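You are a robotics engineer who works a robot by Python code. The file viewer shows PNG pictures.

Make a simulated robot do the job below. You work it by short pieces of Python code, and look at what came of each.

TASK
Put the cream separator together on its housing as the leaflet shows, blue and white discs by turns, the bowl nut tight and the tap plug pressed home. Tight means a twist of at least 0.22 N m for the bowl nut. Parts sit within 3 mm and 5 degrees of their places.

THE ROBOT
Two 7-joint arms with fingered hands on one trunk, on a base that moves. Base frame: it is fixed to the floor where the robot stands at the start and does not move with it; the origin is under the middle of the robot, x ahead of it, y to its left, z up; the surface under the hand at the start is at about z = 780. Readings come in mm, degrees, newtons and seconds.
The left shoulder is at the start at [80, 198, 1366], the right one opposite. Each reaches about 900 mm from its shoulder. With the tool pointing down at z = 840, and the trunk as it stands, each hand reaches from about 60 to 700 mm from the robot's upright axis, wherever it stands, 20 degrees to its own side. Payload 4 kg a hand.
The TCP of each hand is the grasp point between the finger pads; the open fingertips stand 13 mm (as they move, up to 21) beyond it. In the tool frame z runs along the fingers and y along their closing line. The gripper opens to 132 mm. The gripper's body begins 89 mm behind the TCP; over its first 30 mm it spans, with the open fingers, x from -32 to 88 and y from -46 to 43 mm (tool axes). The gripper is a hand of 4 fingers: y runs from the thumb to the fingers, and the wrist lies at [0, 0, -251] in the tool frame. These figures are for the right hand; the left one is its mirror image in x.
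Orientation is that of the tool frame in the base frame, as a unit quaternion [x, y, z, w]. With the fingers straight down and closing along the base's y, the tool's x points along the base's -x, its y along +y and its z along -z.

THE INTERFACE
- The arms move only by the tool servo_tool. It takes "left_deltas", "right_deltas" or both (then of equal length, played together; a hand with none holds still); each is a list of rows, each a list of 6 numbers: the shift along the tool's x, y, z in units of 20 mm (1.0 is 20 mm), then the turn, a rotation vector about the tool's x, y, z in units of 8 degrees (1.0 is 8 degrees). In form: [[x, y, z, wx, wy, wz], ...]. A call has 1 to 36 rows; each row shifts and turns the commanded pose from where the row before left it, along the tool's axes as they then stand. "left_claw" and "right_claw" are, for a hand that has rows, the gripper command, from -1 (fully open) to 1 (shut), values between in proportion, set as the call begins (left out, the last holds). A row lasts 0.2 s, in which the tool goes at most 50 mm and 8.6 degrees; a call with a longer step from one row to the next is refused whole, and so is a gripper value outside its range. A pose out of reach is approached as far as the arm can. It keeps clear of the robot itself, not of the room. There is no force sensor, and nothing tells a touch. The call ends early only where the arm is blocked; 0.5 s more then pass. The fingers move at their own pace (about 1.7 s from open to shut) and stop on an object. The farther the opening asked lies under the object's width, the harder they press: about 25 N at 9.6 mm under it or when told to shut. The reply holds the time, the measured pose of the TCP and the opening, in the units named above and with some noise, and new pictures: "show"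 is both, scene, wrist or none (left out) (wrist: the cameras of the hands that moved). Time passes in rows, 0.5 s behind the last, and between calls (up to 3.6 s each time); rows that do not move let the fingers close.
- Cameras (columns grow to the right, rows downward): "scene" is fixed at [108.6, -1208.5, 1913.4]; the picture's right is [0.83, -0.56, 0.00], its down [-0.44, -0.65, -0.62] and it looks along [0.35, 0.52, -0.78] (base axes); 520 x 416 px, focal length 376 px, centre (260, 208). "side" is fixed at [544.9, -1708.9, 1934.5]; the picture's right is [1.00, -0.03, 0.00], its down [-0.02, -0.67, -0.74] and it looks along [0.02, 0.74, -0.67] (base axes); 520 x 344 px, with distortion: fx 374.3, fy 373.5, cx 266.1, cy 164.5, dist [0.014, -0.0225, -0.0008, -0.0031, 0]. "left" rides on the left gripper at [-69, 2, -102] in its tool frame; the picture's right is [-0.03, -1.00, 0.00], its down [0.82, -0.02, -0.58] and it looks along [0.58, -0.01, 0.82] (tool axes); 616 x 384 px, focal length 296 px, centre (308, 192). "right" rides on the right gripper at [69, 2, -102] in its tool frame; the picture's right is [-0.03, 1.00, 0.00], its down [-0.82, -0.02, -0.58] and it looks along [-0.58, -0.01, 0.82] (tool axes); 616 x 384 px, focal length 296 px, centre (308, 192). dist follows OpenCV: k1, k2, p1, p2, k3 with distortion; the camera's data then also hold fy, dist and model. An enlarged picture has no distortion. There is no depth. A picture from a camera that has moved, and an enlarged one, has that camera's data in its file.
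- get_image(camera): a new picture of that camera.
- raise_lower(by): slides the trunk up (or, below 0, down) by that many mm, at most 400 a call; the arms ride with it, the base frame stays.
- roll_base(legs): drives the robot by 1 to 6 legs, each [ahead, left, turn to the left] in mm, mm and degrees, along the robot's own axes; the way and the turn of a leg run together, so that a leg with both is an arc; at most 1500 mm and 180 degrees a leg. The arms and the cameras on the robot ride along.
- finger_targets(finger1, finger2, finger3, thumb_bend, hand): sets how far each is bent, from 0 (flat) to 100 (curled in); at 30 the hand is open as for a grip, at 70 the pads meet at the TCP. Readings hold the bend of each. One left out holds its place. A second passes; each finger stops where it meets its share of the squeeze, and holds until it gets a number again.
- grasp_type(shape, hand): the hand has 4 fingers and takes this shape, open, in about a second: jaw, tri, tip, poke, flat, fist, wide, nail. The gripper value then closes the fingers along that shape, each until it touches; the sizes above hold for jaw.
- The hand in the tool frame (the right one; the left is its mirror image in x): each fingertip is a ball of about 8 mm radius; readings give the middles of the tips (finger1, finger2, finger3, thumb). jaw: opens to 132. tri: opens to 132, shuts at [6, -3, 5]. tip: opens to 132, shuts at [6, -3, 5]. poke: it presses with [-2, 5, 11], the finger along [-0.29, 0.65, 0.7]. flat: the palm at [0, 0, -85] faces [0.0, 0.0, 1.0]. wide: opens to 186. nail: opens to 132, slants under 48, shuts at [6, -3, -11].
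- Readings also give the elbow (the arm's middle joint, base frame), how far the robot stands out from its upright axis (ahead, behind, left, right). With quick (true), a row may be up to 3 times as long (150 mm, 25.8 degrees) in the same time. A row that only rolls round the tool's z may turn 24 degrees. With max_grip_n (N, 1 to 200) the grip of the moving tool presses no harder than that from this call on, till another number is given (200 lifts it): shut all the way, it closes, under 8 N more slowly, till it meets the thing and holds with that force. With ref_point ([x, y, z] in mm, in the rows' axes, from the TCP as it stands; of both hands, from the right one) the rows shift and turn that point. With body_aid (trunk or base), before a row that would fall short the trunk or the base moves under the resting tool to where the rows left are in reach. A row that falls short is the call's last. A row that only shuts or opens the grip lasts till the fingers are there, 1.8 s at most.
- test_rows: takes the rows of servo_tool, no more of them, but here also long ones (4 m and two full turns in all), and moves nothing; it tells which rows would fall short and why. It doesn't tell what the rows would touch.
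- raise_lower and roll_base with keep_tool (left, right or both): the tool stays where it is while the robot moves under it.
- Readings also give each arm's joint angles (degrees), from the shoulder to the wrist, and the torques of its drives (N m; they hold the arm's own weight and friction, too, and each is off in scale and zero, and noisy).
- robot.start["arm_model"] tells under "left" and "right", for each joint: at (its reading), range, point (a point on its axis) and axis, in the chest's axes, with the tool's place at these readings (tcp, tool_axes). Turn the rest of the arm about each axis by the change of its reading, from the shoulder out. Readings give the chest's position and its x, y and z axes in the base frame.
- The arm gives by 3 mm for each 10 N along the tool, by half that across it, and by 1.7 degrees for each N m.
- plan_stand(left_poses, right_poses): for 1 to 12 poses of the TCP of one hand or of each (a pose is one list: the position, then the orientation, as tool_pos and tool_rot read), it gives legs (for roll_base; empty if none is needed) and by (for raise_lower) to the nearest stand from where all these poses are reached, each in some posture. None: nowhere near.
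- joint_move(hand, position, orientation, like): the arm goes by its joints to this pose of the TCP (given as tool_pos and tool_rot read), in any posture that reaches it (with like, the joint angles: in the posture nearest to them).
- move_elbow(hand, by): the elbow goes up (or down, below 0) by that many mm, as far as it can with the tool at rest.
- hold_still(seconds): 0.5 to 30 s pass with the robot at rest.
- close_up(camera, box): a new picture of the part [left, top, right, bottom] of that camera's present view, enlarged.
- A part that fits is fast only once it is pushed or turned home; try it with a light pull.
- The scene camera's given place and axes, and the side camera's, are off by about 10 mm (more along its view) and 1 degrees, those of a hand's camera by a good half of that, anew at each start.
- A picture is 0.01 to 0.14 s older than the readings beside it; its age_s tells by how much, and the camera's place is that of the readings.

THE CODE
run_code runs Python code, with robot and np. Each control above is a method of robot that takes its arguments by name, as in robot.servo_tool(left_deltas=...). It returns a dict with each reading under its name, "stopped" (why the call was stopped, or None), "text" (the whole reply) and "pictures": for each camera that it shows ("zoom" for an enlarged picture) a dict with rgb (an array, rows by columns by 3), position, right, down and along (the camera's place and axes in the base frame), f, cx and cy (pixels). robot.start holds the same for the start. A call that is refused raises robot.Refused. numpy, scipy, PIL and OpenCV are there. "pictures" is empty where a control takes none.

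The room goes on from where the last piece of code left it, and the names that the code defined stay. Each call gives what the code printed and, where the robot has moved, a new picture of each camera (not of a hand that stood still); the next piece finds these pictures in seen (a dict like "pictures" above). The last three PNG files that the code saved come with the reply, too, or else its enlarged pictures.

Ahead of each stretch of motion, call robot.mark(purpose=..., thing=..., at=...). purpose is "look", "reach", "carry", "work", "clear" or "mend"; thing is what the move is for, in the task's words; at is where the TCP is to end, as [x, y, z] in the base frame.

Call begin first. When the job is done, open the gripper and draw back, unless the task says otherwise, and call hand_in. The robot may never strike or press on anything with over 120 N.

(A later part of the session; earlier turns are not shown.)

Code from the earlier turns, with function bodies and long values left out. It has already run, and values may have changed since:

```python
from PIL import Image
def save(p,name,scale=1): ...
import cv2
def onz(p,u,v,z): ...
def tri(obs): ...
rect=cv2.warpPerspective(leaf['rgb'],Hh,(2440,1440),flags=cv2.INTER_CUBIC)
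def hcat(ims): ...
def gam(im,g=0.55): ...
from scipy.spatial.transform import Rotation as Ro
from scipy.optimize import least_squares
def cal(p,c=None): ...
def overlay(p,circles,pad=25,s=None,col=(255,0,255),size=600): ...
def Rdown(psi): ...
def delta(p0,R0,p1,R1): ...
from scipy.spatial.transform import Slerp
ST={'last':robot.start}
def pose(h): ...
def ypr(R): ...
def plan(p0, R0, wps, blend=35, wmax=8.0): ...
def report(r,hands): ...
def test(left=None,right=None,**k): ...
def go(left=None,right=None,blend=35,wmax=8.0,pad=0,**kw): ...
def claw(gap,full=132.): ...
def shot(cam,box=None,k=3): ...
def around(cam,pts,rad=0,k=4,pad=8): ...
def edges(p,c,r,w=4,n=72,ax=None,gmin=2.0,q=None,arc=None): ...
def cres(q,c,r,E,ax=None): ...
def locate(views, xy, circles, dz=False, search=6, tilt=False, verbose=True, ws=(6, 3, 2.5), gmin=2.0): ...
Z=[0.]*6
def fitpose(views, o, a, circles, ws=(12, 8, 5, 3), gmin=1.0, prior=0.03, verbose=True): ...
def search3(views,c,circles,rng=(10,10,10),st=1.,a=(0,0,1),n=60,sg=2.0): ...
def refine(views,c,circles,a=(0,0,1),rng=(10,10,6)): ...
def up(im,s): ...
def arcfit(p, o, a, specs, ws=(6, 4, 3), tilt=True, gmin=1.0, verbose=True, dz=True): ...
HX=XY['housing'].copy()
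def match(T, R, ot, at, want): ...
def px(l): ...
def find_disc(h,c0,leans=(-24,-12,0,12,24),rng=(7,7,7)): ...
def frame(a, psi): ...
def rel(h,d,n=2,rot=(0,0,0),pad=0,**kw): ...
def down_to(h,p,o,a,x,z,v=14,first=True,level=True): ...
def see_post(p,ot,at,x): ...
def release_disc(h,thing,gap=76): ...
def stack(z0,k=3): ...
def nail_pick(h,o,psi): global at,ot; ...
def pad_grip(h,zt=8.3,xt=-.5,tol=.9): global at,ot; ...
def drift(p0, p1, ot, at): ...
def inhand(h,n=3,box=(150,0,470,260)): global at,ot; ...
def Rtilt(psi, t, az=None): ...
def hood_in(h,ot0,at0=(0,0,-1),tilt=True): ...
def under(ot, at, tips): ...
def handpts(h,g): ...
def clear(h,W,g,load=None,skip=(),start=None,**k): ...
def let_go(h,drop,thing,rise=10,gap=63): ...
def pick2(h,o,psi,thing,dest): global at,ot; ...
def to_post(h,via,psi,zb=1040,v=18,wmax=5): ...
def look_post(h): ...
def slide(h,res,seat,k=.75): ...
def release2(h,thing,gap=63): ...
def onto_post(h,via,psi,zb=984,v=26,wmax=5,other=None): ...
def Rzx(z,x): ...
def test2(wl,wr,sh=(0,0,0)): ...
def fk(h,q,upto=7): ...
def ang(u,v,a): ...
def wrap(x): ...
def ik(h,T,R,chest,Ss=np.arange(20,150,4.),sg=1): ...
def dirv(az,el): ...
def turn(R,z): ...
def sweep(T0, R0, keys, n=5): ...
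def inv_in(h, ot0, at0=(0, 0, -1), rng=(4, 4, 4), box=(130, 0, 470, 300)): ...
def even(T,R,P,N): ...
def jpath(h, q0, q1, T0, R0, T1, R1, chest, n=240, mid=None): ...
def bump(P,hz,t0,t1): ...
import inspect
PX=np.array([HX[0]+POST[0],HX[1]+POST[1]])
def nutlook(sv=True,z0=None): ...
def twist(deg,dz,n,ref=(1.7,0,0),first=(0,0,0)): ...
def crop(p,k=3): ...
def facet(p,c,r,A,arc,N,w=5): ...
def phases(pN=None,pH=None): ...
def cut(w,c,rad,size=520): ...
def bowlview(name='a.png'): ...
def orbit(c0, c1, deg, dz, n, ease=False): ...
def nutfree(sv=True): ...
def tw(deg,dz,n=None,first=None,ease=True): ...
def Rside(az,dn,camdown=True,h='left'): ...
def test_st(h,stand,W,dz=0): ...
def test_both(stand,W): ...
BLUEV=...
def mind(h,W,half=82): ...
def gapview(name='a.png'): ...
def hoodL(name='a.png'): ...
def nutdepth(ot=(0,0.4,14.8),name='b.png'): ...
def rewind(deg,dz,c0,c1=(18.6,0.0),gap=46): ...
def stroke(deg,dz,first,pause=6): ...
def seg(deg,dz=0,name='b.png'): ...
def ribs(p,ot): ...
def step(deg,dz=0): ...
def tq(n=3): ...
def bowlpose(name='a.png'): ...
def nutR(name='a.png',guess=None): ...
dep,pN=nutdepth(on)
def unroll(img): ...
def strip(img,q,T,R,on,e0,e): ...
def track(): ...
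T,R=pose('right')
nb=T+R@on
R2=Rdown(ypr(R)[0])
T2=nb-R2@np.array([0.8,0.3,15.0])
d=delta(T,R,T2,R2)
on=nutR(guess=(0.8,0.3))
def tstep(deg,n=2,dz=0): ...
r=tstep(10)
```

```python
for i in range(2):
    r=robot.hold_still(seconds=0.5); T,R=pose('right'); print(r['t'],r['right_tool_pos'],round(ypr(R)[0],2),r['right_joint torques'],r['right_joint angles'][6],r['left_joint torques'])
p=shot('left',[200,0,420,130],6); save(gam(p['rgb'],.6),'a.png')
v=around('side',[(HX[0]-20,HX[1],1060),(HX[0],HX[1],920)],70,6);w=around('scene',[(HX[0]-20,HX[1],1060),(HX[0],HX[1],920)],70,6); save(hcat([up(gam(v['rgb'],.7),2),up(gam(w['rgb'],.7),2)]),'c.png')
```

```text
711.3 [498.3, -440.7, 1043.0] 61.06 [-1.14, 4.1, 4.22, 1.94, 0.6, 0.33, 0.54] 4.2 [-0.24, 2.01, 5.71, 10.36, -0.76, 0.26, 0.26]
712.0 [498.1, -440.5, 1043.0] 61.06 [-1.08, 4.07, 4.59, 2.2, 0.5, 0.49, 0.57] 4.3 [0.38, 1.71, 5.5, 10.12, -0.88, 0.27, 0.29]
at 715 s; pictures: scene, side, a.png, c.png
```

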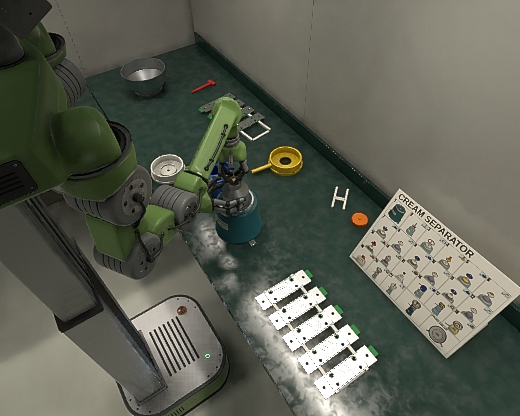

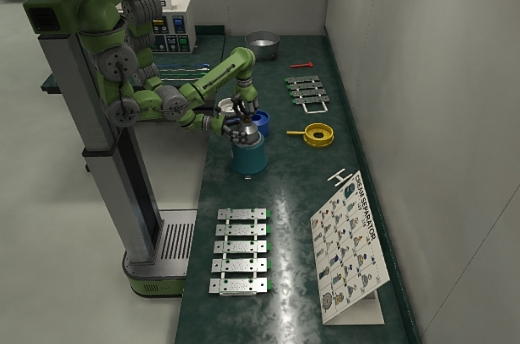

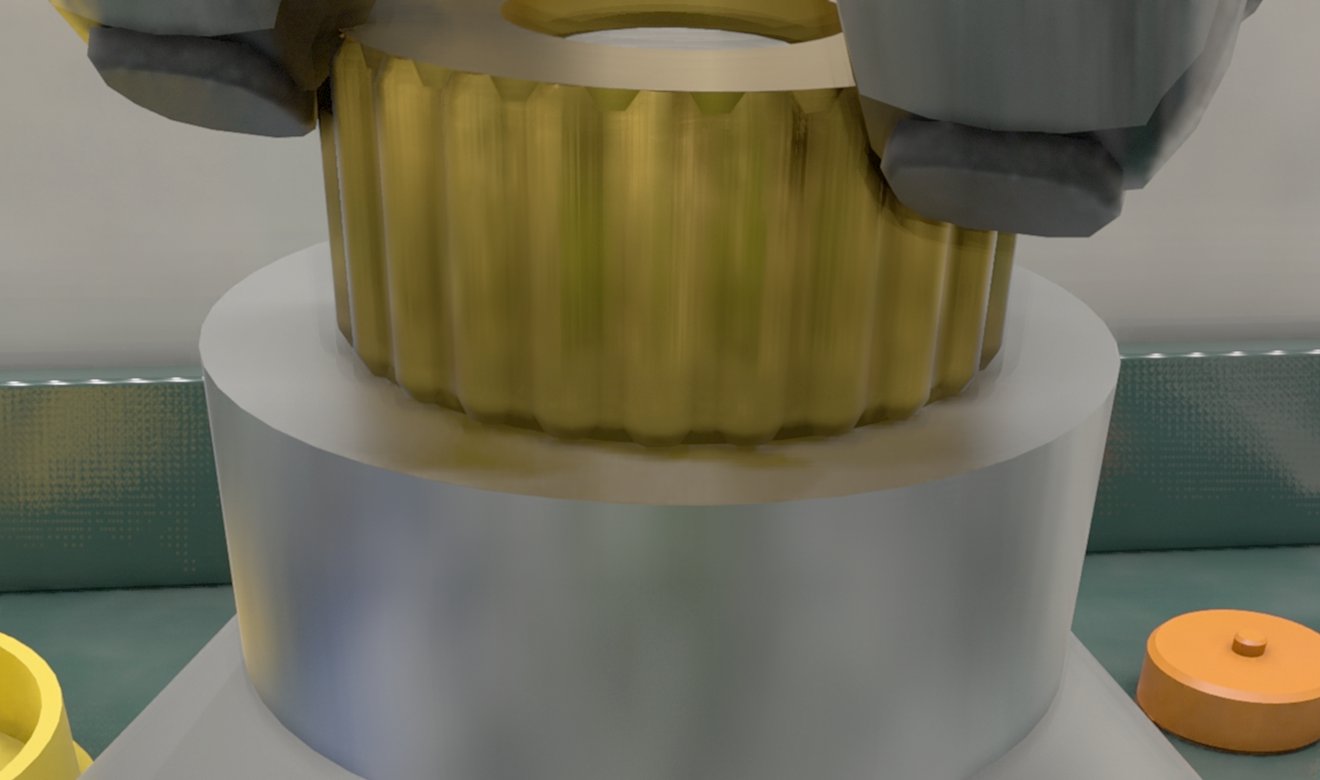

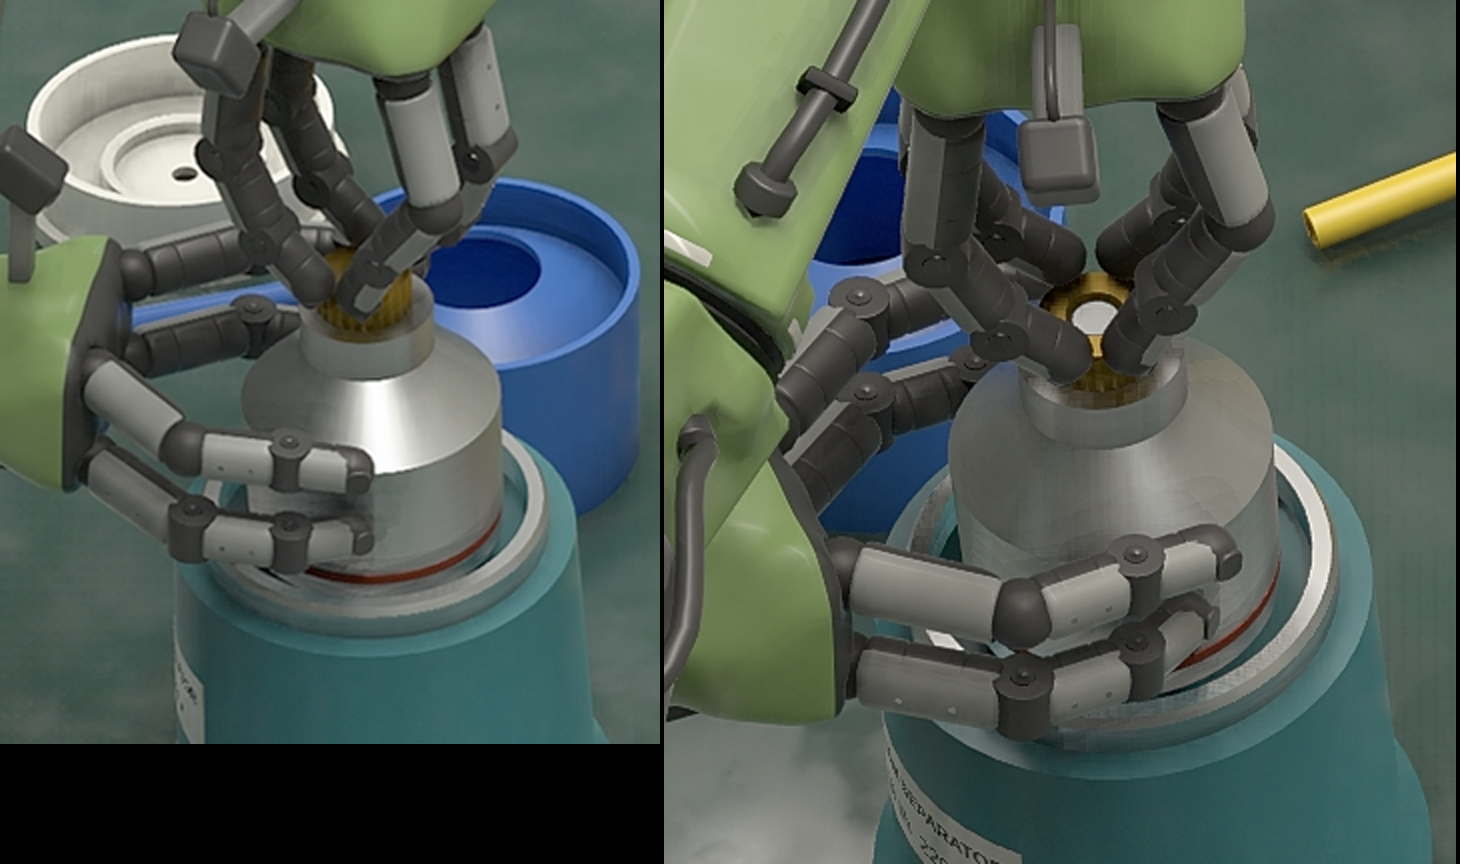

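```python
def depth2(p,ot):
    T,R=p['tool']; a=-R[:,2]; q=cal(p)
    o,_=arcfit(p,T+R@np.array(ot,float),a,[(8.3,14.35,'all')],ws=(40,30,14,8,4),tilt=False,dz=False,verbose=False,gmin=.4); g=ST['geo']; n1=ST['n']; c1=o+a*14.35
    o2,_=arcfit(p,o,a,[(6.25,14.35-1.8,'all')],ws=(10,6,4),tilt=False,dz=False,verbose=False,gmin=.4); g=g+ST['geo']; c2=o2+a*(14.35-1.8)
    A=R.T@(c1-T); B=R.T@(c2-T); cam=R.T@(q['position']-T); k=(cam[0]-B[0])/(B[2]-cam[2])
    print('  hole',np.round(A,2),'depth',round((B[2]-A[2])+(B[0]-A[0])/k,3),'side offset',round(B[1]-A[1],3),n1,ST['n']); return overlay(p,g,pad=40,size=500)
i1=depth2(pN,(1,0.5,16)); p=shot('right',[250,125,350,221],6); i2=depth2(p,(2,0.5,23.5))
save(hcat([i1,i2]),'a.png')
```

```text
hole [-2.91  0.12  7.5 ] depth 2.313 side offset -0.113 67 54
  hole [-20.2   -1.28  45.58] depth 1.066 side offset 0.148 95 15
at 716 s; pictures: a.png
```

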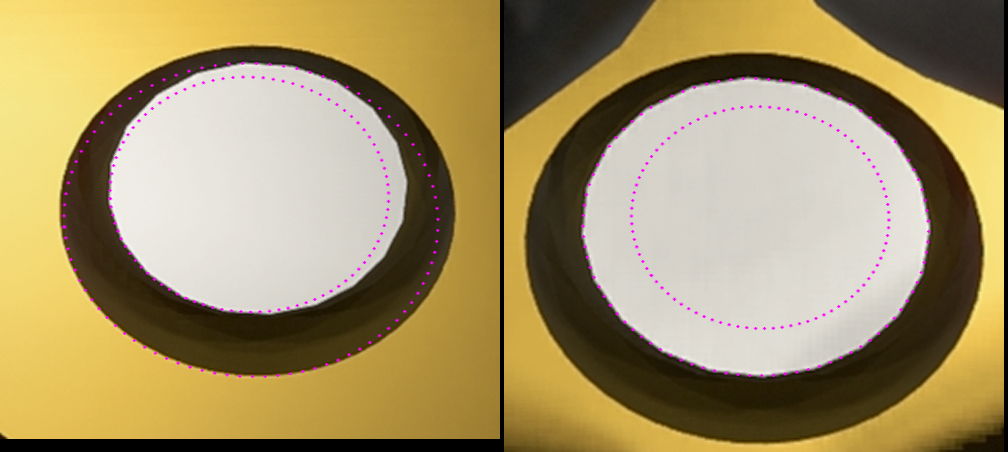

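```python
from scipy import ndimage as ndi
def depth3(p):
    T,R=p['tool']; q=cal(p); im=cv2.GaussianBlur(p['rgb'].astype(np.float32),(0,0),.8); H_,W_=im.shape[:2]
    white=(im[...,2]>0.5*np.percentile(im[H_//2-40:H_//2+40,W_//2-40:W_//2+40,2],70)+8)&(im[...,0]-im[...,2]<40)
    lab,_=ndi.label(white); k=np.bincount(lab[H_//2-50:H_//2+50,W_//2-50:W_//2+50].ravel()); k[0]=0; wm=ndi.binary_fill_holes(lab==k.argmax())
    ring=ndi.binary_dilation(wm,iterations=60)&~ndi.binary_dilation(wm,iterations=50); thr=0.5*(np.median(im[...,0][ring])+35)
    lab,_=ndi.label((im[...,0]<thr)|ndi.binary_dilation(wm,iterations=3)); hm=ndi.binary_fill_holes(lab==np.bincount(lab[wm]).argmax())
    cam=R.T@(q['position']-T); out=[]
    for m in (hm,wm):
        c=max(cv2.findContours(m.astype(np.uint8),cv2.RETR_EXTERNAL,cv2.CHAIN_APPROX_NONE)[0],key=len)[:,0].astype(float)+.5
        d=((c[:,0]-q['cx'])[:,None]*np.array(q['right'])+(c[:,1]-q['cy'])[:,None]*np.array(q['down']))/q['f']+np.array(q['along']); d=d@R; P=d[:,:2]/d[:,2:]
        s=least_squares(lambda x: np.hypot(*(P-x[:2]).T)-x[2],[*P.mean(0),.07],loss='cauchy',f_scale=.001); out.append(s.x)
    z=8.28/out[0][2]; z2=z*out[0][0]/out[1][0]
    print('  nut top in tool',np.round([cam[0]+out[0][0]*z,cam[1]+out[0][1]*z,cam[2]+z],2),'depth',round(z2-z,3),'post r',round(out[1][2]*z2,3),'side',round(out[1][1]*z2-out[0][1]*z,3))
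    return np.dstack([hm,wm,wm]).astype(np.uint8)*120+p['rgb']//2
i1=depth3(pN); i2=depth3(p); save(hcat([i1,i2]),'a.png')
```

```text
nut top in tool [0.7  0.71 2.6 ] depth 1.978 post r 6.298 side -0.073
  nut top in tool [-0.35  0.37 10.74] depth 1.694 post r 6.308 side 0.025
at 716 s; pictures: a.png
```

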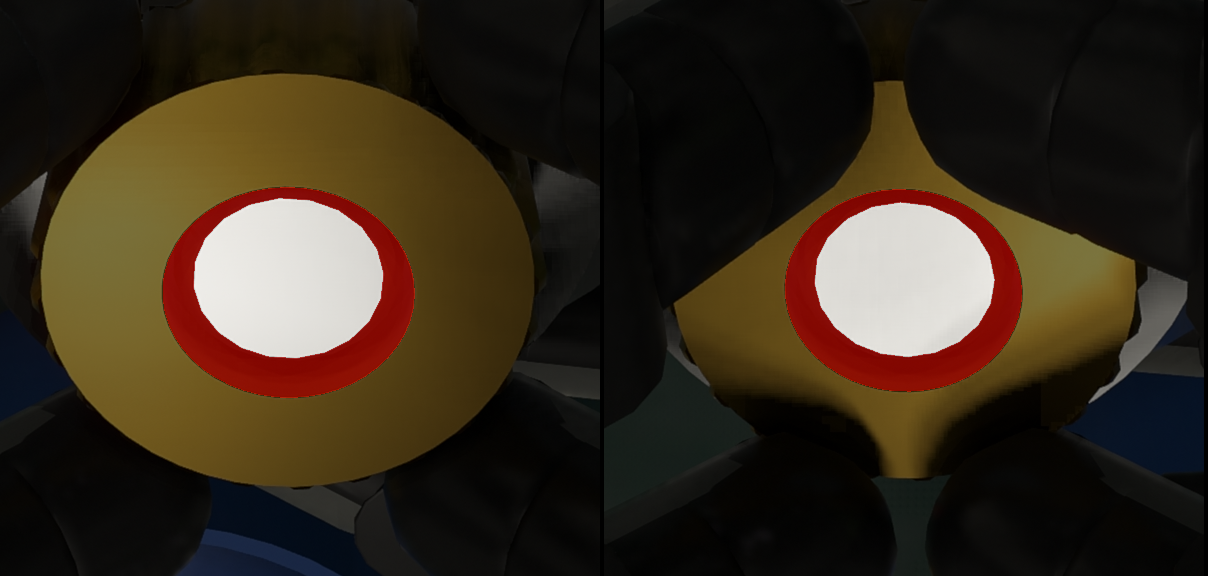

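```python
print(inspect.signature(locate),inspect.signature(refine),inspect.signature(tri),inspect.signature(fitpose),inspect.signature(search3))
pB=BLUEV[0]
o,a=arcfit(pB,np.array([534,-212,867.]),np.array([0,0,1.]),[(65.6,0,'all'),(62.6,0,'all')],ws=(30,14,8,4),tilt=False,dz=False); g=ST['geo']
ims=[overlay(pB,g,pad=400,size=800)]
for v in BLUEV[1:]:
    o2,a=arcfit(v,np.array([534,-212,867.]),np.array([0,0,1.]),[(65.6,0,'all'),(62.6,0,'all')],ws=(20,14,8,4),tilt=False,dz=False); ims.append(overlay(v,ST['geo'],pad=200,size=700))
save(hcat(ims),'a.png')
pan=rect[1060:,1810:]; save(cv2.resize(pan,None,fx=2.5,fy=2.5,interpolation=cv2.INTER_CUBIC),'b.png')
```

```text
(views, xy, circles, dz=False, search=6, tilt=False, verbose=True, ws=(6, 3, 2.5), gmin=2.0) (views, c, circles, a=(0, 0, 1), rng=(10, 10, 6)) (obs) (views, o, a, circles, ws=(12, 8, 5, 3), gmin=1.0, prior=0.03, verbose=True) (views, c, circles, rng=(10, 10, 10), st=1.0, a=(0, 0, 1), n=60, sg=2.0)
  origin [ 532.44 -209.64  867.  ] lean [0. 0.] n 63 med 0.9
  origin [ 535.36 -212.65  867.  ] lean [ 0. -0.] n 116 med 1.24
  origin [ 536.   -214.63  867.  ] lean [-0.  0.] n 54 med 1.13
at 716 s; pictures: b.png
```

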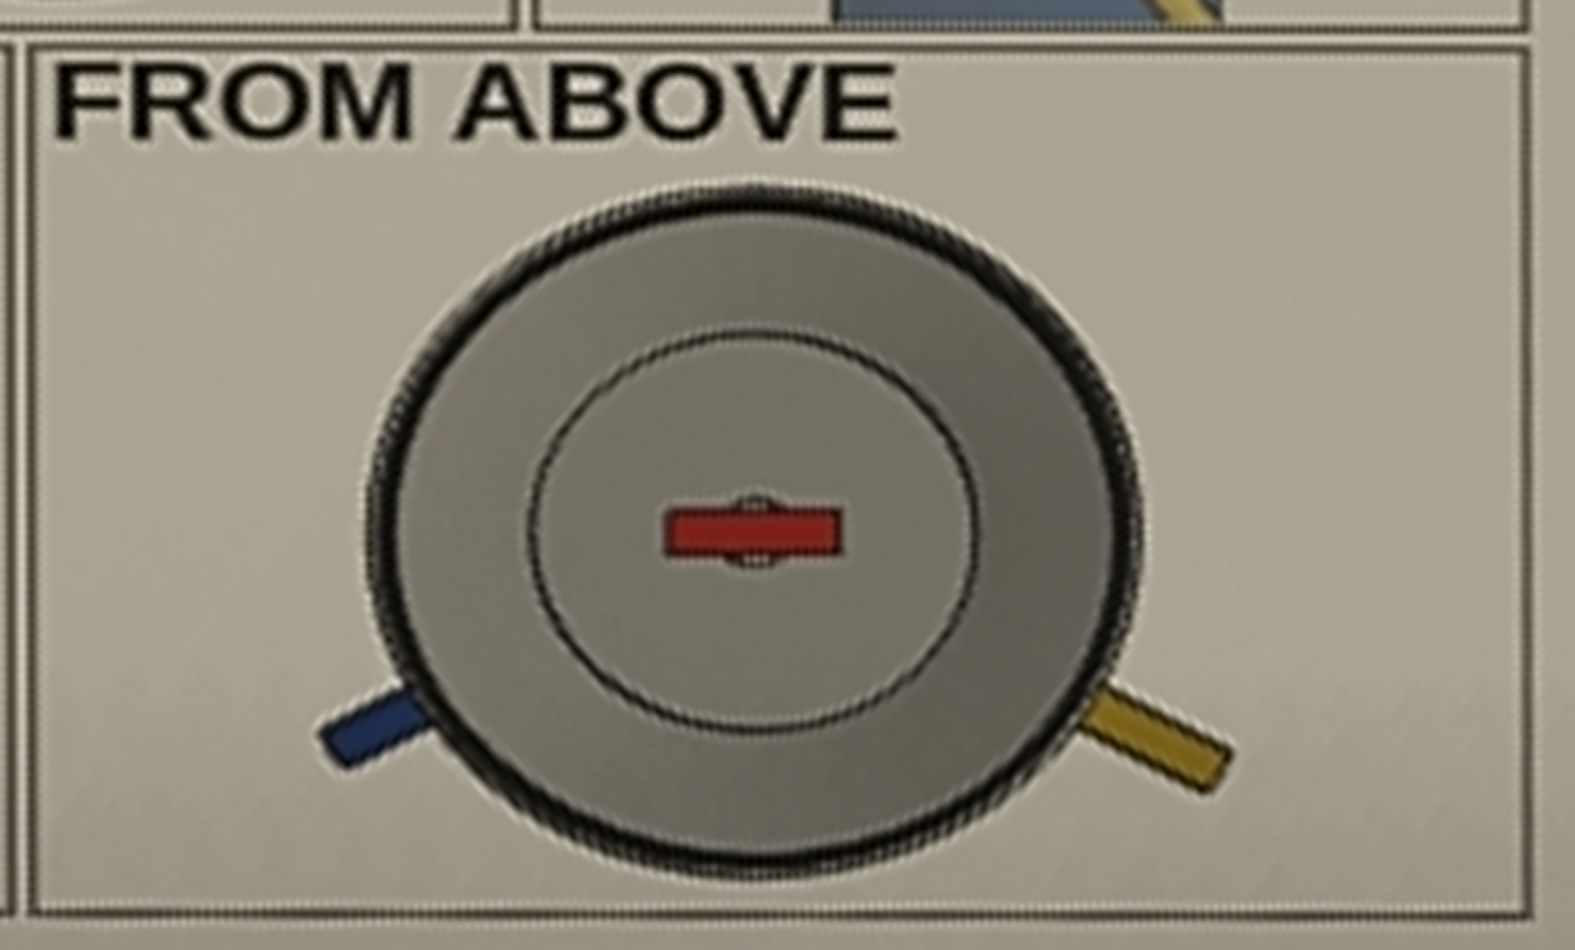

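```python
P_=cv2.resize(pan,None,fx=2.5,fy=2.5,interpolation=cv2.INTER_CUBIC).astype(int)
dark=(P_.sum(2)<200); dark[:165]=0; dark[895:]=0; dark[:,:340]=0; dark[:,1160:]=0
ys,xs=np.nonzero(dark); rr=np.hypot((xs-754)/372,(ys-532)/335); m=abs(rr-1)<.06
s=least_squares(lambda x:np.hypot((xs[m]-x[0]+x[4]*(ys[m]-x[1]))/x[2],(ys[m]-x[1])/x[3])-1,[754,532,372,335,0],loss='cauchy',f_scale=.02).x; print(s)
for nm,mk in (('blue',(P_[...,2]-P_[...,0]>25)),('yellow',(P_[...,0]-P_[...,2]>70)&(P_[...,1]-P_[...,2]>55)),('red',(P_[...,0]-P_[...,1]>60))):
    mk[:165]=0; y_,x_=np.nonzero(mk); U=np.stack([(x_-s[0]+s[4]*(y_-s[1]))/s[2],(y_-s[1])/s[3]],1); c=U.mean(0); w,v=np.linalg.eigh(np.cov(U.T))
    print(nm,'centroid angle',np.degrees(np.arctan2(c[1],abs(c[0]))),'axis angle',np.degrees(np.arctan(v[1,1]/v[0,1])),'reach',np.hypot(*U.T).max())
q=cal(pB); A=onz(q,478,625,785.5); print('screw +y',A)
v=around('side',[(HX[0],HX[1]-105,785)],25,6); w=around('scene',[(HX[0],HX[1]-105,785)],25,6)
save(hcat([up(v['rgb'],4),up(w['rgb'],4)]+ims),'a.png')
```

```text
[753.87 533.39 371.61 331.85   0.01]
blue centroid angle 30.15791778870943 axis angle -29.755542420785623 reach 1.2885182154470252
yellow centroid angle 29.806856854414146 axis angle 30.196400242206796 reach 1.43038905133862
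red centroid angle -85.51902709555513 axis angle -0.15282200907104387 reach 0.21812448512003282
screw +y [ 499.94 -343.51  785.5 ]
at 716 s; pictures: none, as the robot has not moved
```

```python
def save(p,name,scale=1):
    im=Image.fromarray(p['rgb'] if isinstance(p,dict) else p); scale=min(scale,1900/im.width,1500/im.height)
    if scale!=1: im=im.resize((int(im.width*scale),int(im.height*scale)),Image.LANCZOS)
    im.save(name)
def fitcirc(views,c0,specs,ws=(20,12,8,4),gmin=1.0):
    # specs: [r,z,side]; fits the common xy and each r and z
    x=np.r_[c0[:2],np.ravel([s[:2] for s in specs])].astype(float); x0=x.copy(); I=np.eye(3)
    for w in ws:
        O=[]
        for v in views:
            q=cal(v); d=q['position'][:2]-x[:2]; a0=np.degrees(np.arctan2(d[1],d[0])); arcs={'near':(a0-90,a0+90),'far':(a0+90,a0+270),'all':(0,356)}
            for j,s_ in enumerate(specs):
                E=edges(v,np.array([*x[:2],x[3+2*j]]),x[2+2*j],w,ax=I,q=q,gmin=gmin,n=90,arc=arcs[s_[2]])
                if len(E)>4: O.append((q,j,E))
        f=lambda x: np.concatenate([cres(q,np.array([*x[:2],x[3+2*j]]),x[2+2*j],E,I) for q,j,E in O]+[(x-x0)*.05])
        s=least_squares(f,x,loss='cauchy',f_scale=max(.8,w/4)); x=s.x
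    ST['geo']=[(*x[:2],x[3+2*j],x[2+2*j]) for j in range(len(specs))]; print('  xy',np.round(x[:2],1),'r,z',np.round(x[2:].reshape(-1,2),1).tolist(),'med',round(float(np.median(abs(s.fun))),2),len(s.fun)); return x
vs=around('side',[(534,-212,780),(534,-212,867),(390,-240,850)],70,6); pr=shot('right',[150,150,470,384],3)
x=fitcirc(BLUEV,(534,-212),[[65.6,867,'all'],[62.4,867,'all'],[26.5,862,'all'],[65.6,779.3,'near']])
save(hcat([overlay(v,ST['geo'],pad=300,size=620) for v in BLUEV]),'a.png')
q=cal(pB)
for z in (840,845,850): 
    A=onz(q,470,112,z+5); B=onz(q,95,0,z-3); print(z,A,B,np.degrees(np.arctan2(*(A[:2]-x[:2])[::-1])),np.degrees(np.arctan2(*(B[:2]-x[:2])[::-1])))
save(vs,'b.png',2)
```

```text
xy [ 534.7 -208.4] r,z [[64.1, 865.0], [64.1, 865.0], [27.5, 863.5], [65.9, 776.4]] med 0.58 555
840 [ 465.91 -203.69  845.  ] [ 393.12 -200.15  837.  ] 176.07307617751275 176.65967614645615
845 [ 465.68 -203.14  850.  ] [ 394.28 -199.68  842.  ] 175.62567086200755 176.43978726296555
850 [ 465.46 -202.58  855.  ] [ 395.43 -199.21  847.  ] 175.1816872807424 176.2163548653306
at 716 s; pictures: a.png, b.png
```

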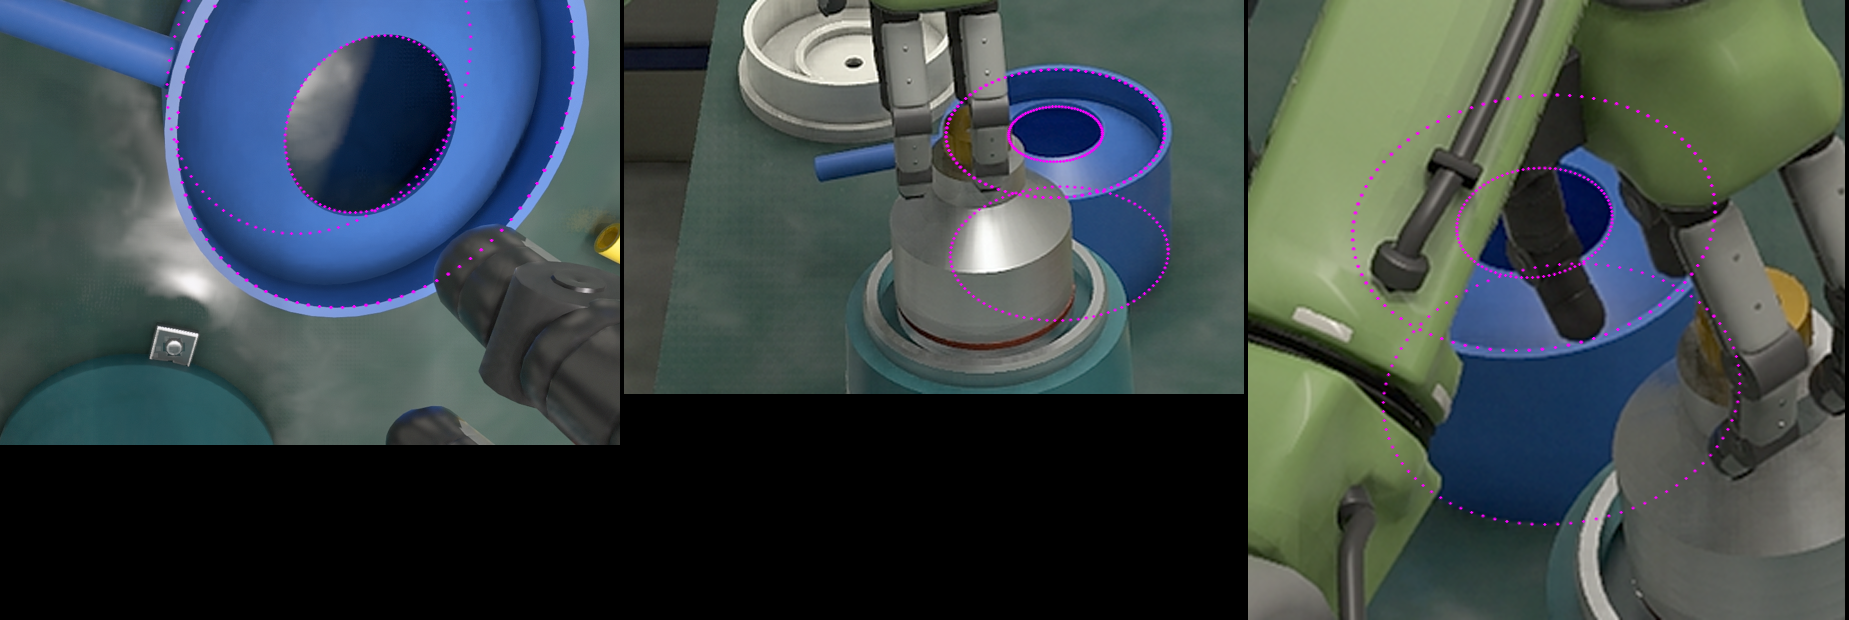

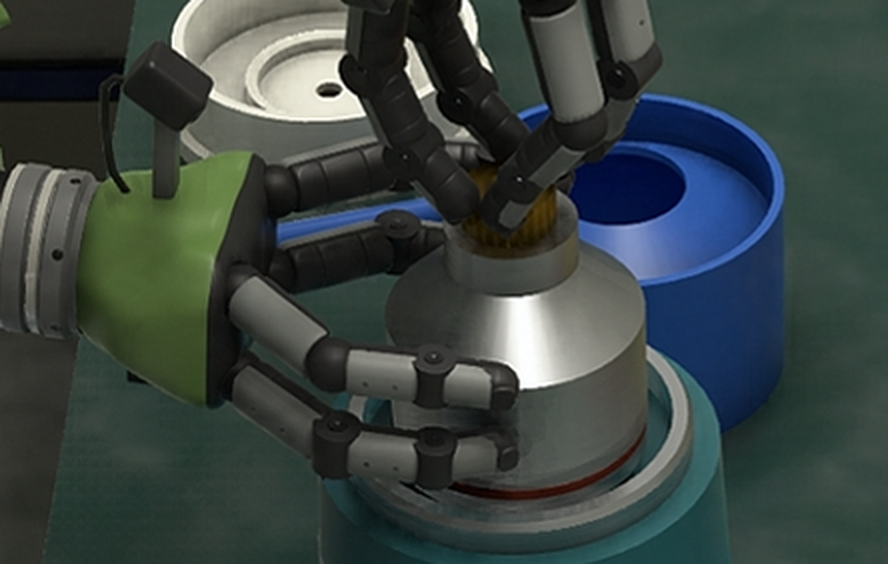

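```python
x=fitcirc(BLUEV,(534.7,-208.4),[[68,865.5,'all'],[63.6,865.5,'all'],[27.5,863.5,'all']],ws=(8,5,3)); BX=x[:2].copy()
Tl,Rl=pose('left'); Tr,Rr_=pose('right')
Rb=Rdown(176)
for mid in (70,100):
    Rm=Rdown(mid); Rm2=Slerp([0,1],Ro.from_matrix([Rl,Rdown(100)]))(.45).as_matrix()
    WL=[(Tl-Rl[:,2]*105,Rl,35,40),(np.array([365,-330,1000.]),Rm2,45,50),(np.array([440,-235,985.]),Rdown(110),45,60),(np.array([*BX,935.]),Rb,35)]
    WR=[(Tr+[0,0,35],Rr_,25,25),(np.array([560,-720,1060.]),Rdown(20),45)]
    print(test(left=WL,right=WR),mind('left',WL[:],half=100))
    break
p_,R_=pose('left'); rows=plan(p_,R_,WL); P=p_.copy(); Rr=R_.copy()
for i,x_ in enumerate(rows):
    P=P+Rr@(np.array(x_[:3])*20); Rr=Rr@Ro.from_rotvec(np.radians(np.array(x_[3:])*8)).as_matrix()
    pts=np.array([[sx*28,sy*100,z] for sx in(-1,1) for sy in(-1,1) for z in (13,-40)]+[[xx,sy*46,-89] for xx in(-88,32) for sy in(-1,1)])@Rr.T+P
    d=np.hypot(*(pts[:,:2]-PX).T); print(i,int(d.min()),int(pts[d.argmin(),2]),int(pts[:,2].min()),end=' | ')
save(np.zeros((8,8,3),np.uint8),'z.png')
```

```text
xy [ 534.5 -208.3] r,z [[68.1, 865.6], [63.9, 865.6], [27.4, 864.0]] med 0.34 413
30 rows: every row is in reach
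True (64, 1045)
0 99 1004 948 | 1 106 1008 952 | 2 121 1011 955 | 3 120 1018 954 | 4 109 1026 948 | 5 95 1032 942 | 6 81 1038 938 | 7 70 1043 935 | 8 64 1045 933 | 9 65 1046 932 | 10 66 1007 932 | 11 65 1009 932 | 12 71 1009 933 | 13 82 1051 934 | 14 91 1051 937 | 15 107 1050 941 | 16 128 1047 946 | 17 142 1078 951 | 18 154 1076 957 | 19 170 1073 963 | 20 173 1068 966 | 21 168 1064 962 | 22 158 957 957 | 23 143 952 952 | 24 130 946 946 | 25 123 940 940 | 26 122 934 934 | 27 129 928 928 | 28 135 923 923 | 29 135 922 922 |
at 716 s; pictures: scene, side, z.png
```

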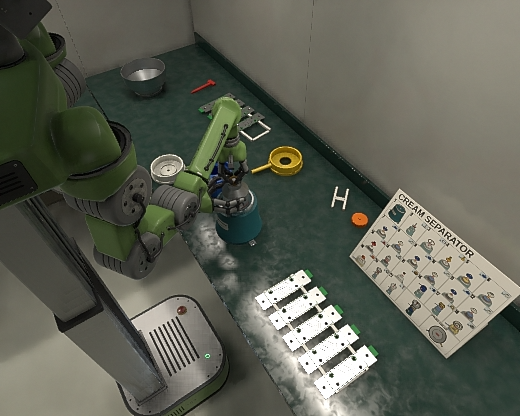

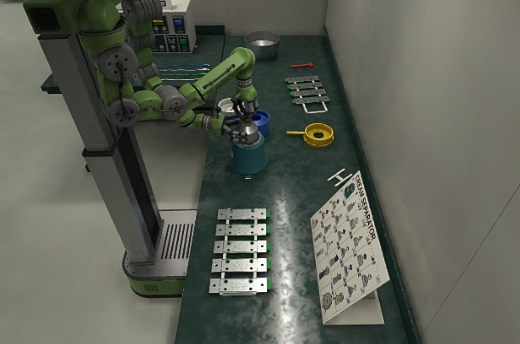

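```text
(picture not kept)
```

```python
robot.mark(purpose='clear',thing='bowl nut',at=[560,-720,1060])
r=robot.servo_tool(right_deltas=[[0,0,-0.5,0,0,0],[0,0,-0.8,0,0,0],[0,0,-0.6,0,0,0]],right_claw=claw(60))
r=robot.grasp_type(shape='wide',hand='left'); print(r['left_fingertips'],r['left_finger_gap'])
pfin=shot('right',[250,95,350,191],6)
try: i2=depth3(pfin)
except Exception as e: print(e)
robot.mark(purpose='reach',thing='blue spout',at=[*map(float,BX),848])
Tl,Rl=pose('left'); WL[0]=(Tl-Rl[:,2]*105,Rl,35,40)
r=go(left=WL,right=WR[1:],left_claw=claw(166,186),max_grip_n=20); print(r['left_fingertips'])
pB=shot('left',None,3); T,R=pB['tool']
x=fitcirc([pB],BX,[[68.1,865.6,'all'],[63.9,865.6,'all'],[27.4,864,'all']],ws=(14,8,5,3)); save(overlay(pB,ST['geo'],pad=500,size=1300),'a.png')
v=around('side',[(HX[0],HX[1],1040),(HX[0],HX[1],920)],70,6);w=around('scene',[(HX[0],HX[1],1040),(HX[0],HX[1],920)],70,6); save(hcat([up(gam(v['rgb'],.7),2),up(gam(w['rgb'],.7),2)]),'c.png')
for x_ in (v,w): arcfit(x_,np.array([*PX,933.3]),np.array([0,0,1.]),[(23.7,84.4,'all'),(45.8,46.1,'near'),(45.8,0,'near'),(16.15,98.7,'all')],ws=(12,8,5,3),tilt=True,dz=False)
```

```text
[[-17.5, 99.3, -11.1], [17.7, 101.1, -12.1], [17.3, -100.6, -11.7], [-18.3, -99.1, -11.8]] 175.4
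  nut top in tool [-0.59  1.   38.77] depth 1.668 post r 6.309 side 0.006
left t 725.9 pos [ 535.8  -206.57  934.48] yaw/tx/ty [176.09, -0.1, 0.07] read [535.8, -207.9, 934.9] gap 165.5 q [11, 2, 22, 84, 127, 139, 23] cz 1430.2
right t 725.9 pos [ 558.71 -720.16 1059.71] yaw/tx/ty [20.25, -0.06, -0.04] read [559.5, -718.9, 1060.1] gap 59.6 q [6, -11, 77, 47, 120, 148, 4] cz 1430.2
[[-18.0, 90.5, -5.9], [18.1, 90.8, -6.7], [17.2, -90.5, -5.8], [-18.6, -90.4, -6.1]]
  xy [ 534.  -206.5] r,z [[67.8, 865.9], [63.8, 865.5], [27.5, 863.6]] med 0.24 234
  origin [ 503.03 -450.08  933.3 ] lean [-3.48  9.92] n 146 med 0.72
  origin [ 499.18 -440.11  933.3 ] lean [-0.7  -0.08] n 153 med 0.36
at 726 s; pictures: scene, right, left, side, a.png, c.png
```

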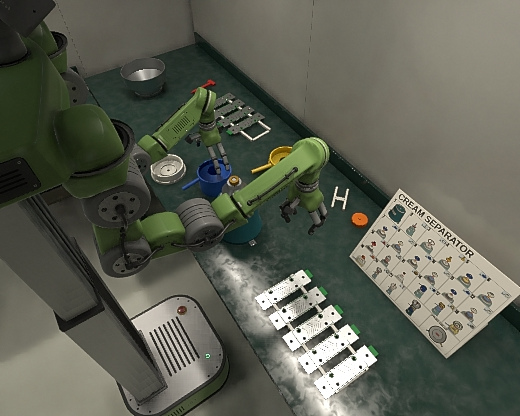

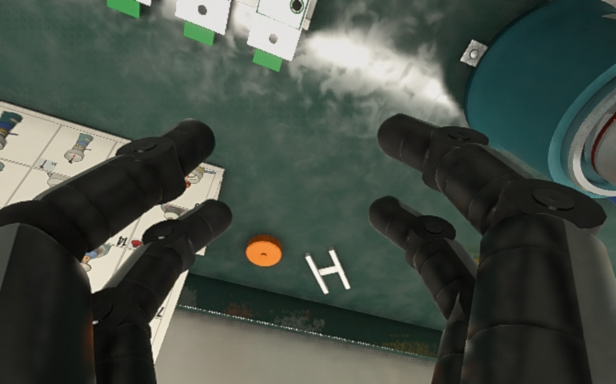

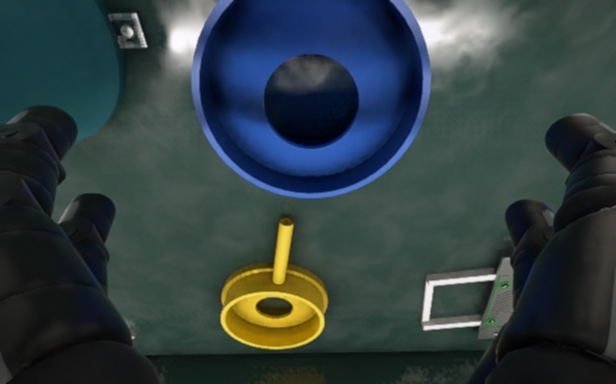

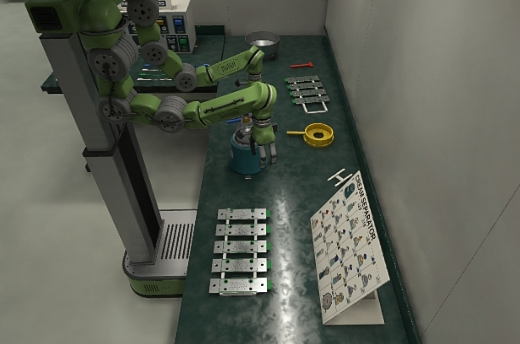

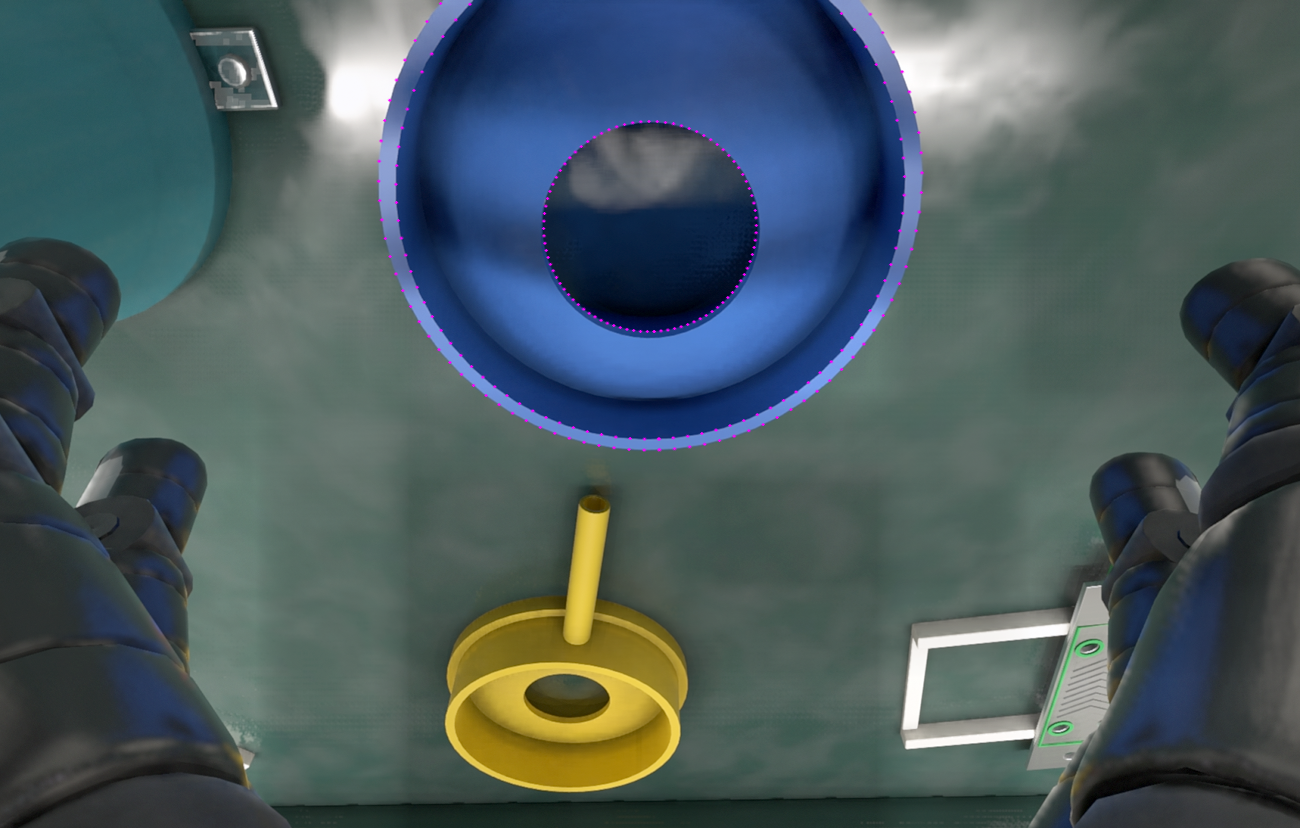

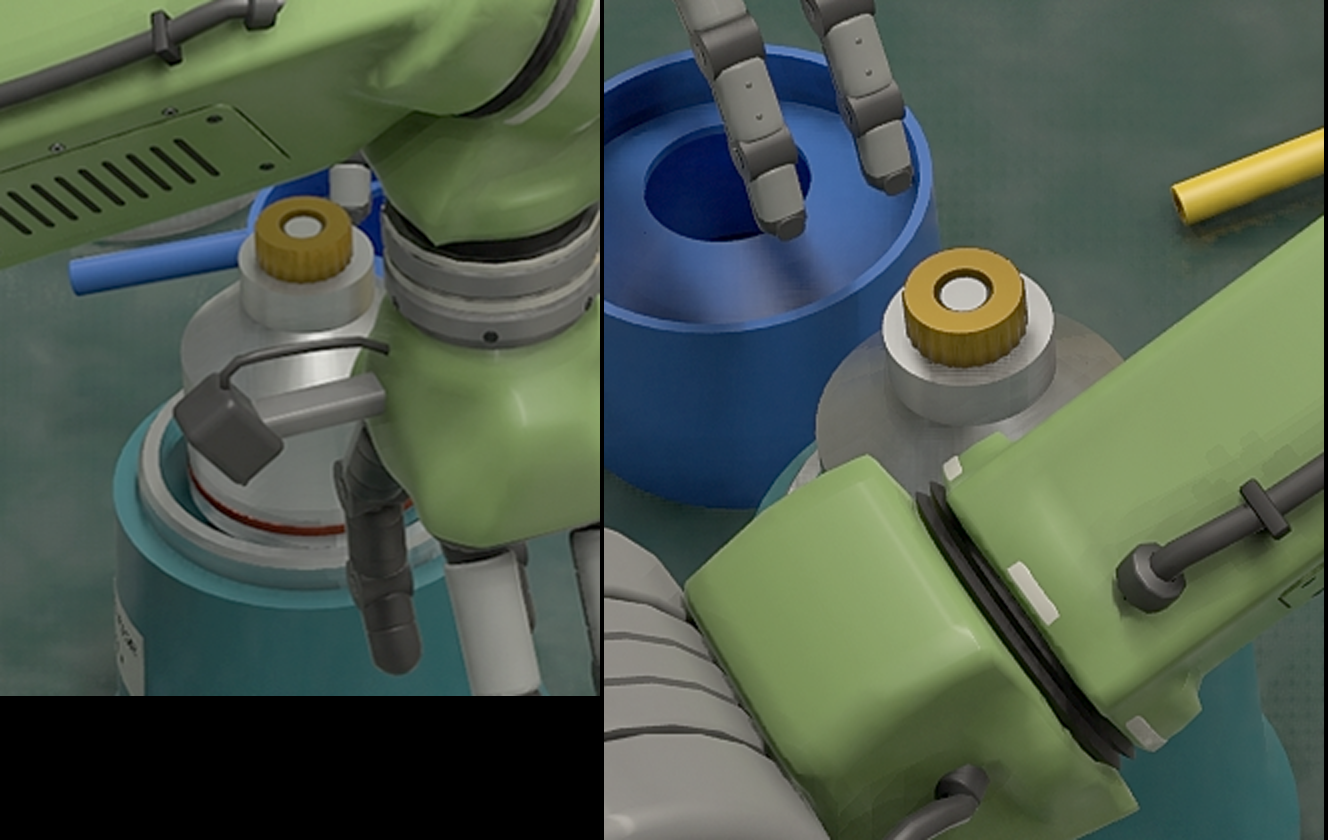

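```python
T,R=pB['tool']; ot=R.T@(np.array([x[0],x[1],865.7])-T); print(ot)
YEL0=pB
r=go(left=[(pose('left')[0]+R@np.array([ot[0],ot[1],ot[2]+11]),Rdown(176),22)],left_claw=claw(156,186),max_grip_n=16)
r=robot.servo_tool(left_deltas=[Z]*6,left_claw=claw(112,186)); report(r,['left']); print(r['left_fingertips'])
BL=[(67.9,86.5,'all'),(63.8,86.5,'all'),(27.4,84.7,'all')]
def part_in(h,specs,ot0,tilt=True,name='a.png',ws=(14,8,5,3),box=None):
    p=shot(h,box,3); T,R=p['tool']
    o,a=arcfit(p,T+R@np.array(ot0,float),-R[:,2],specs,ws=ws,tilt=tilt,gmin=.6,verbose=False)
    print('  origin',o,'lean',np.degrees(np.arcsin(a[:2])),'in tool',R.T@(o-T),'n',ST['n'],round(ST['med'],2))
    if name: save(overlay(p,ST['geo'],pad=300,size=1200),name)
    return p,R.T@(o-T),R.T@a
p,ot,at=part_in('left',BL,(0,0,75.5))
```

```text
[-1.65  0.15 68.78]
left t 727.3 pos [ 533.22 -207.83  855.16] yaw/tx/ty [176.09, -0.2, -0.01] read [534.3, -209.7, 855.7] gap 157.7 q [11, 6, 11, 80, 139, 120, 35] cz 1423.0
left t 729.5 pos [ 533.1  -207.79  855.25] yaw/tx/ty [176.11, -0.21, -0.11] read [534.2, -209.6, 855.9] gap 124.7 q [11, 6, 11, 80, 139, 120, 35] cz 1423.0
[[-17.6, 68.3, 5.9], [18.1, 67.8, 6.2], [18.3, -70.7, 4.7], [-19.2, -72.6, 4.7]]
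  origin [ 532.65 -206.34  779.25] lean [0.06 0.02] in tool [-0.28 -1.59 76.  ] n 179 0.38
at 730 s; pictures: scene, left, side, a.png
```

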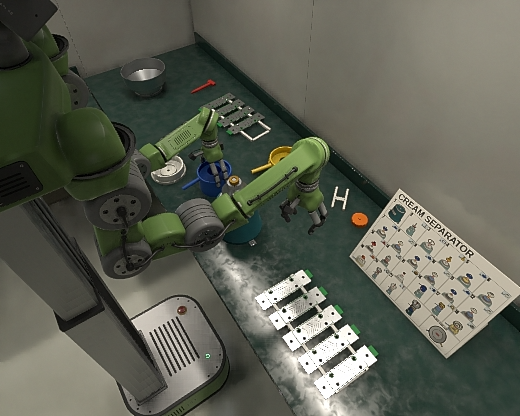

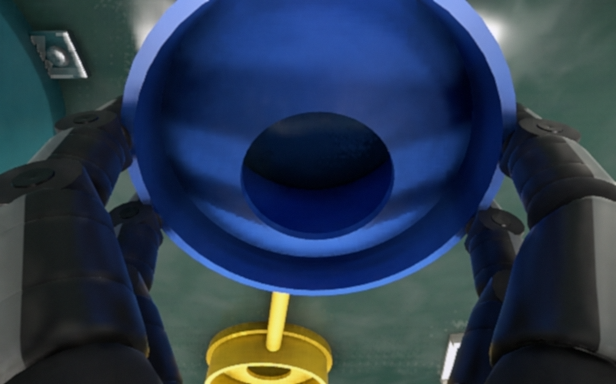

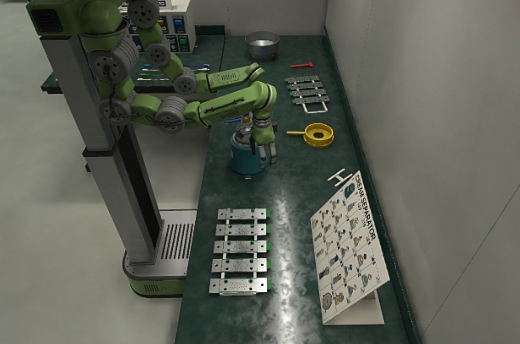

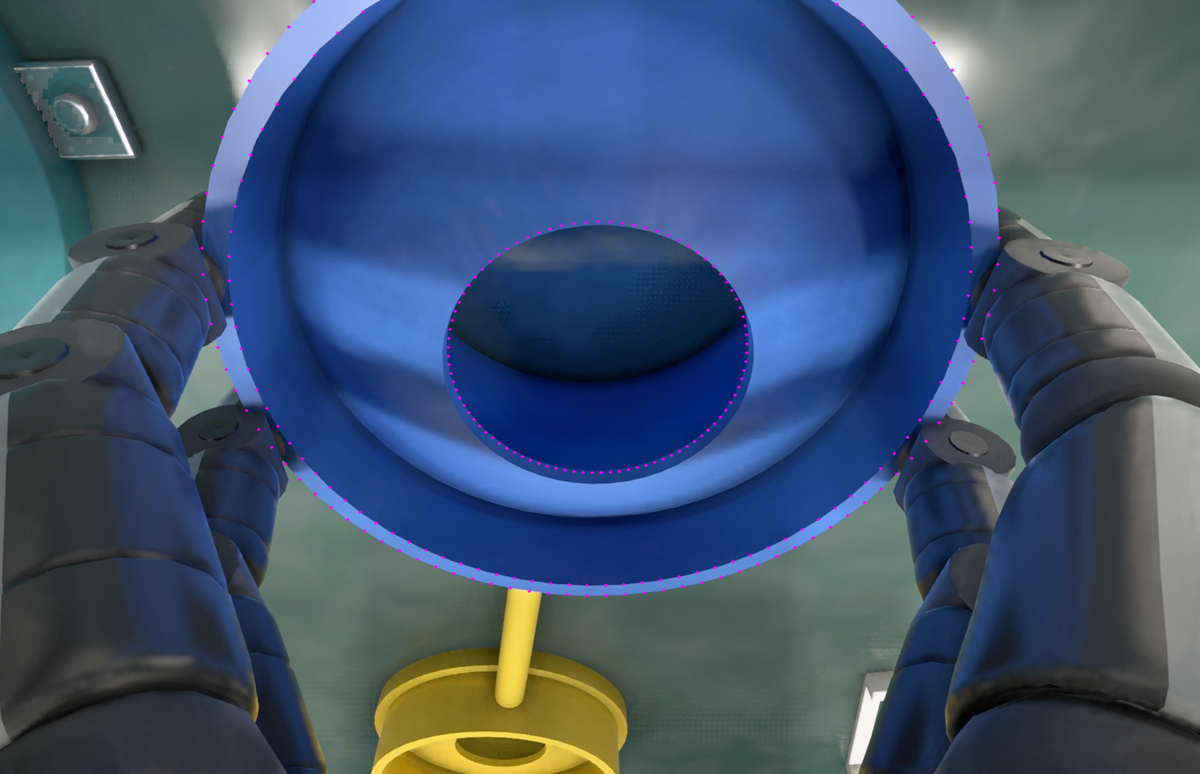

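```python
robot.mark(purpose='carry',thing='blue spout',at=[497.4,-440.6,995])
T,R=pose('left'); r=go(left=[(T+[0,0,40],R,16)]); print(r['left_fingertips'])
p,ot,at=part_in('left',BL,ot)
Rp=Rdown(118.6); Th=np.array([HX[0],HX[1],1043.])-Rp@ot
WL=[(np.array([530,-225,1060.]),Rdown(160),40,60),(np.array([510,-330,Th[2]+2]),Rdown(132),35,50),(Th,Rp,25)]
WR=[(np.array([420,-930,1010.]),Rdown(-10),20)]
print(Th,test(left=WL,right=WR))
v=around('side',[(534,-208,820),(534,-208,906),(390,-200,890)],70,6);w=around('scene',[(534,-208,820),(534,-208,906),(390,-200,890)],70,6); save(hcat([up(gam(v['rgb'],.7),2),up(gam(w['rgb'],.7),2)]),'c.png')
```

```text
left t 730.7 pos [ 534.15 -208.42  894.48] yaw/tx/ty [175.97, -0.01, 0.02] read [534.0, -207.9, 894.2] gap 124.4 q [11, 4, 16, 84, 133, 130, 29] cz 1423.0
[[-17.6, 68.3, 5.9], [18.1, 67.8, 6.2], [18.3, -70.7, 4.7], [-17.6, -72.0, 5.7]]
  origin [ 534.46 -207.08  818.46] lean [-0.48 -0.09] in tool [ 0.24 -1.33 76.02] n 183 0.42
14 rows: left hand would fall short: row 9 (row 9: joint 3, 6 at its end (1 is at the shoulder); short by 24.0 mm and 5.0 degrees; no clear posture reaches the last pose from here; it does with the base 0.0 mm ahead and 100.0 to the left; it does with the tool turned by [7.0, -13.0, 0.0] degrees about the base axes; with body_aid the robot looks for a place from which the rows are in reach)
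[ 496.08 -441.03 1119.02] False
at 731 s; pictures: scene, left, side, a.png, c.png
```

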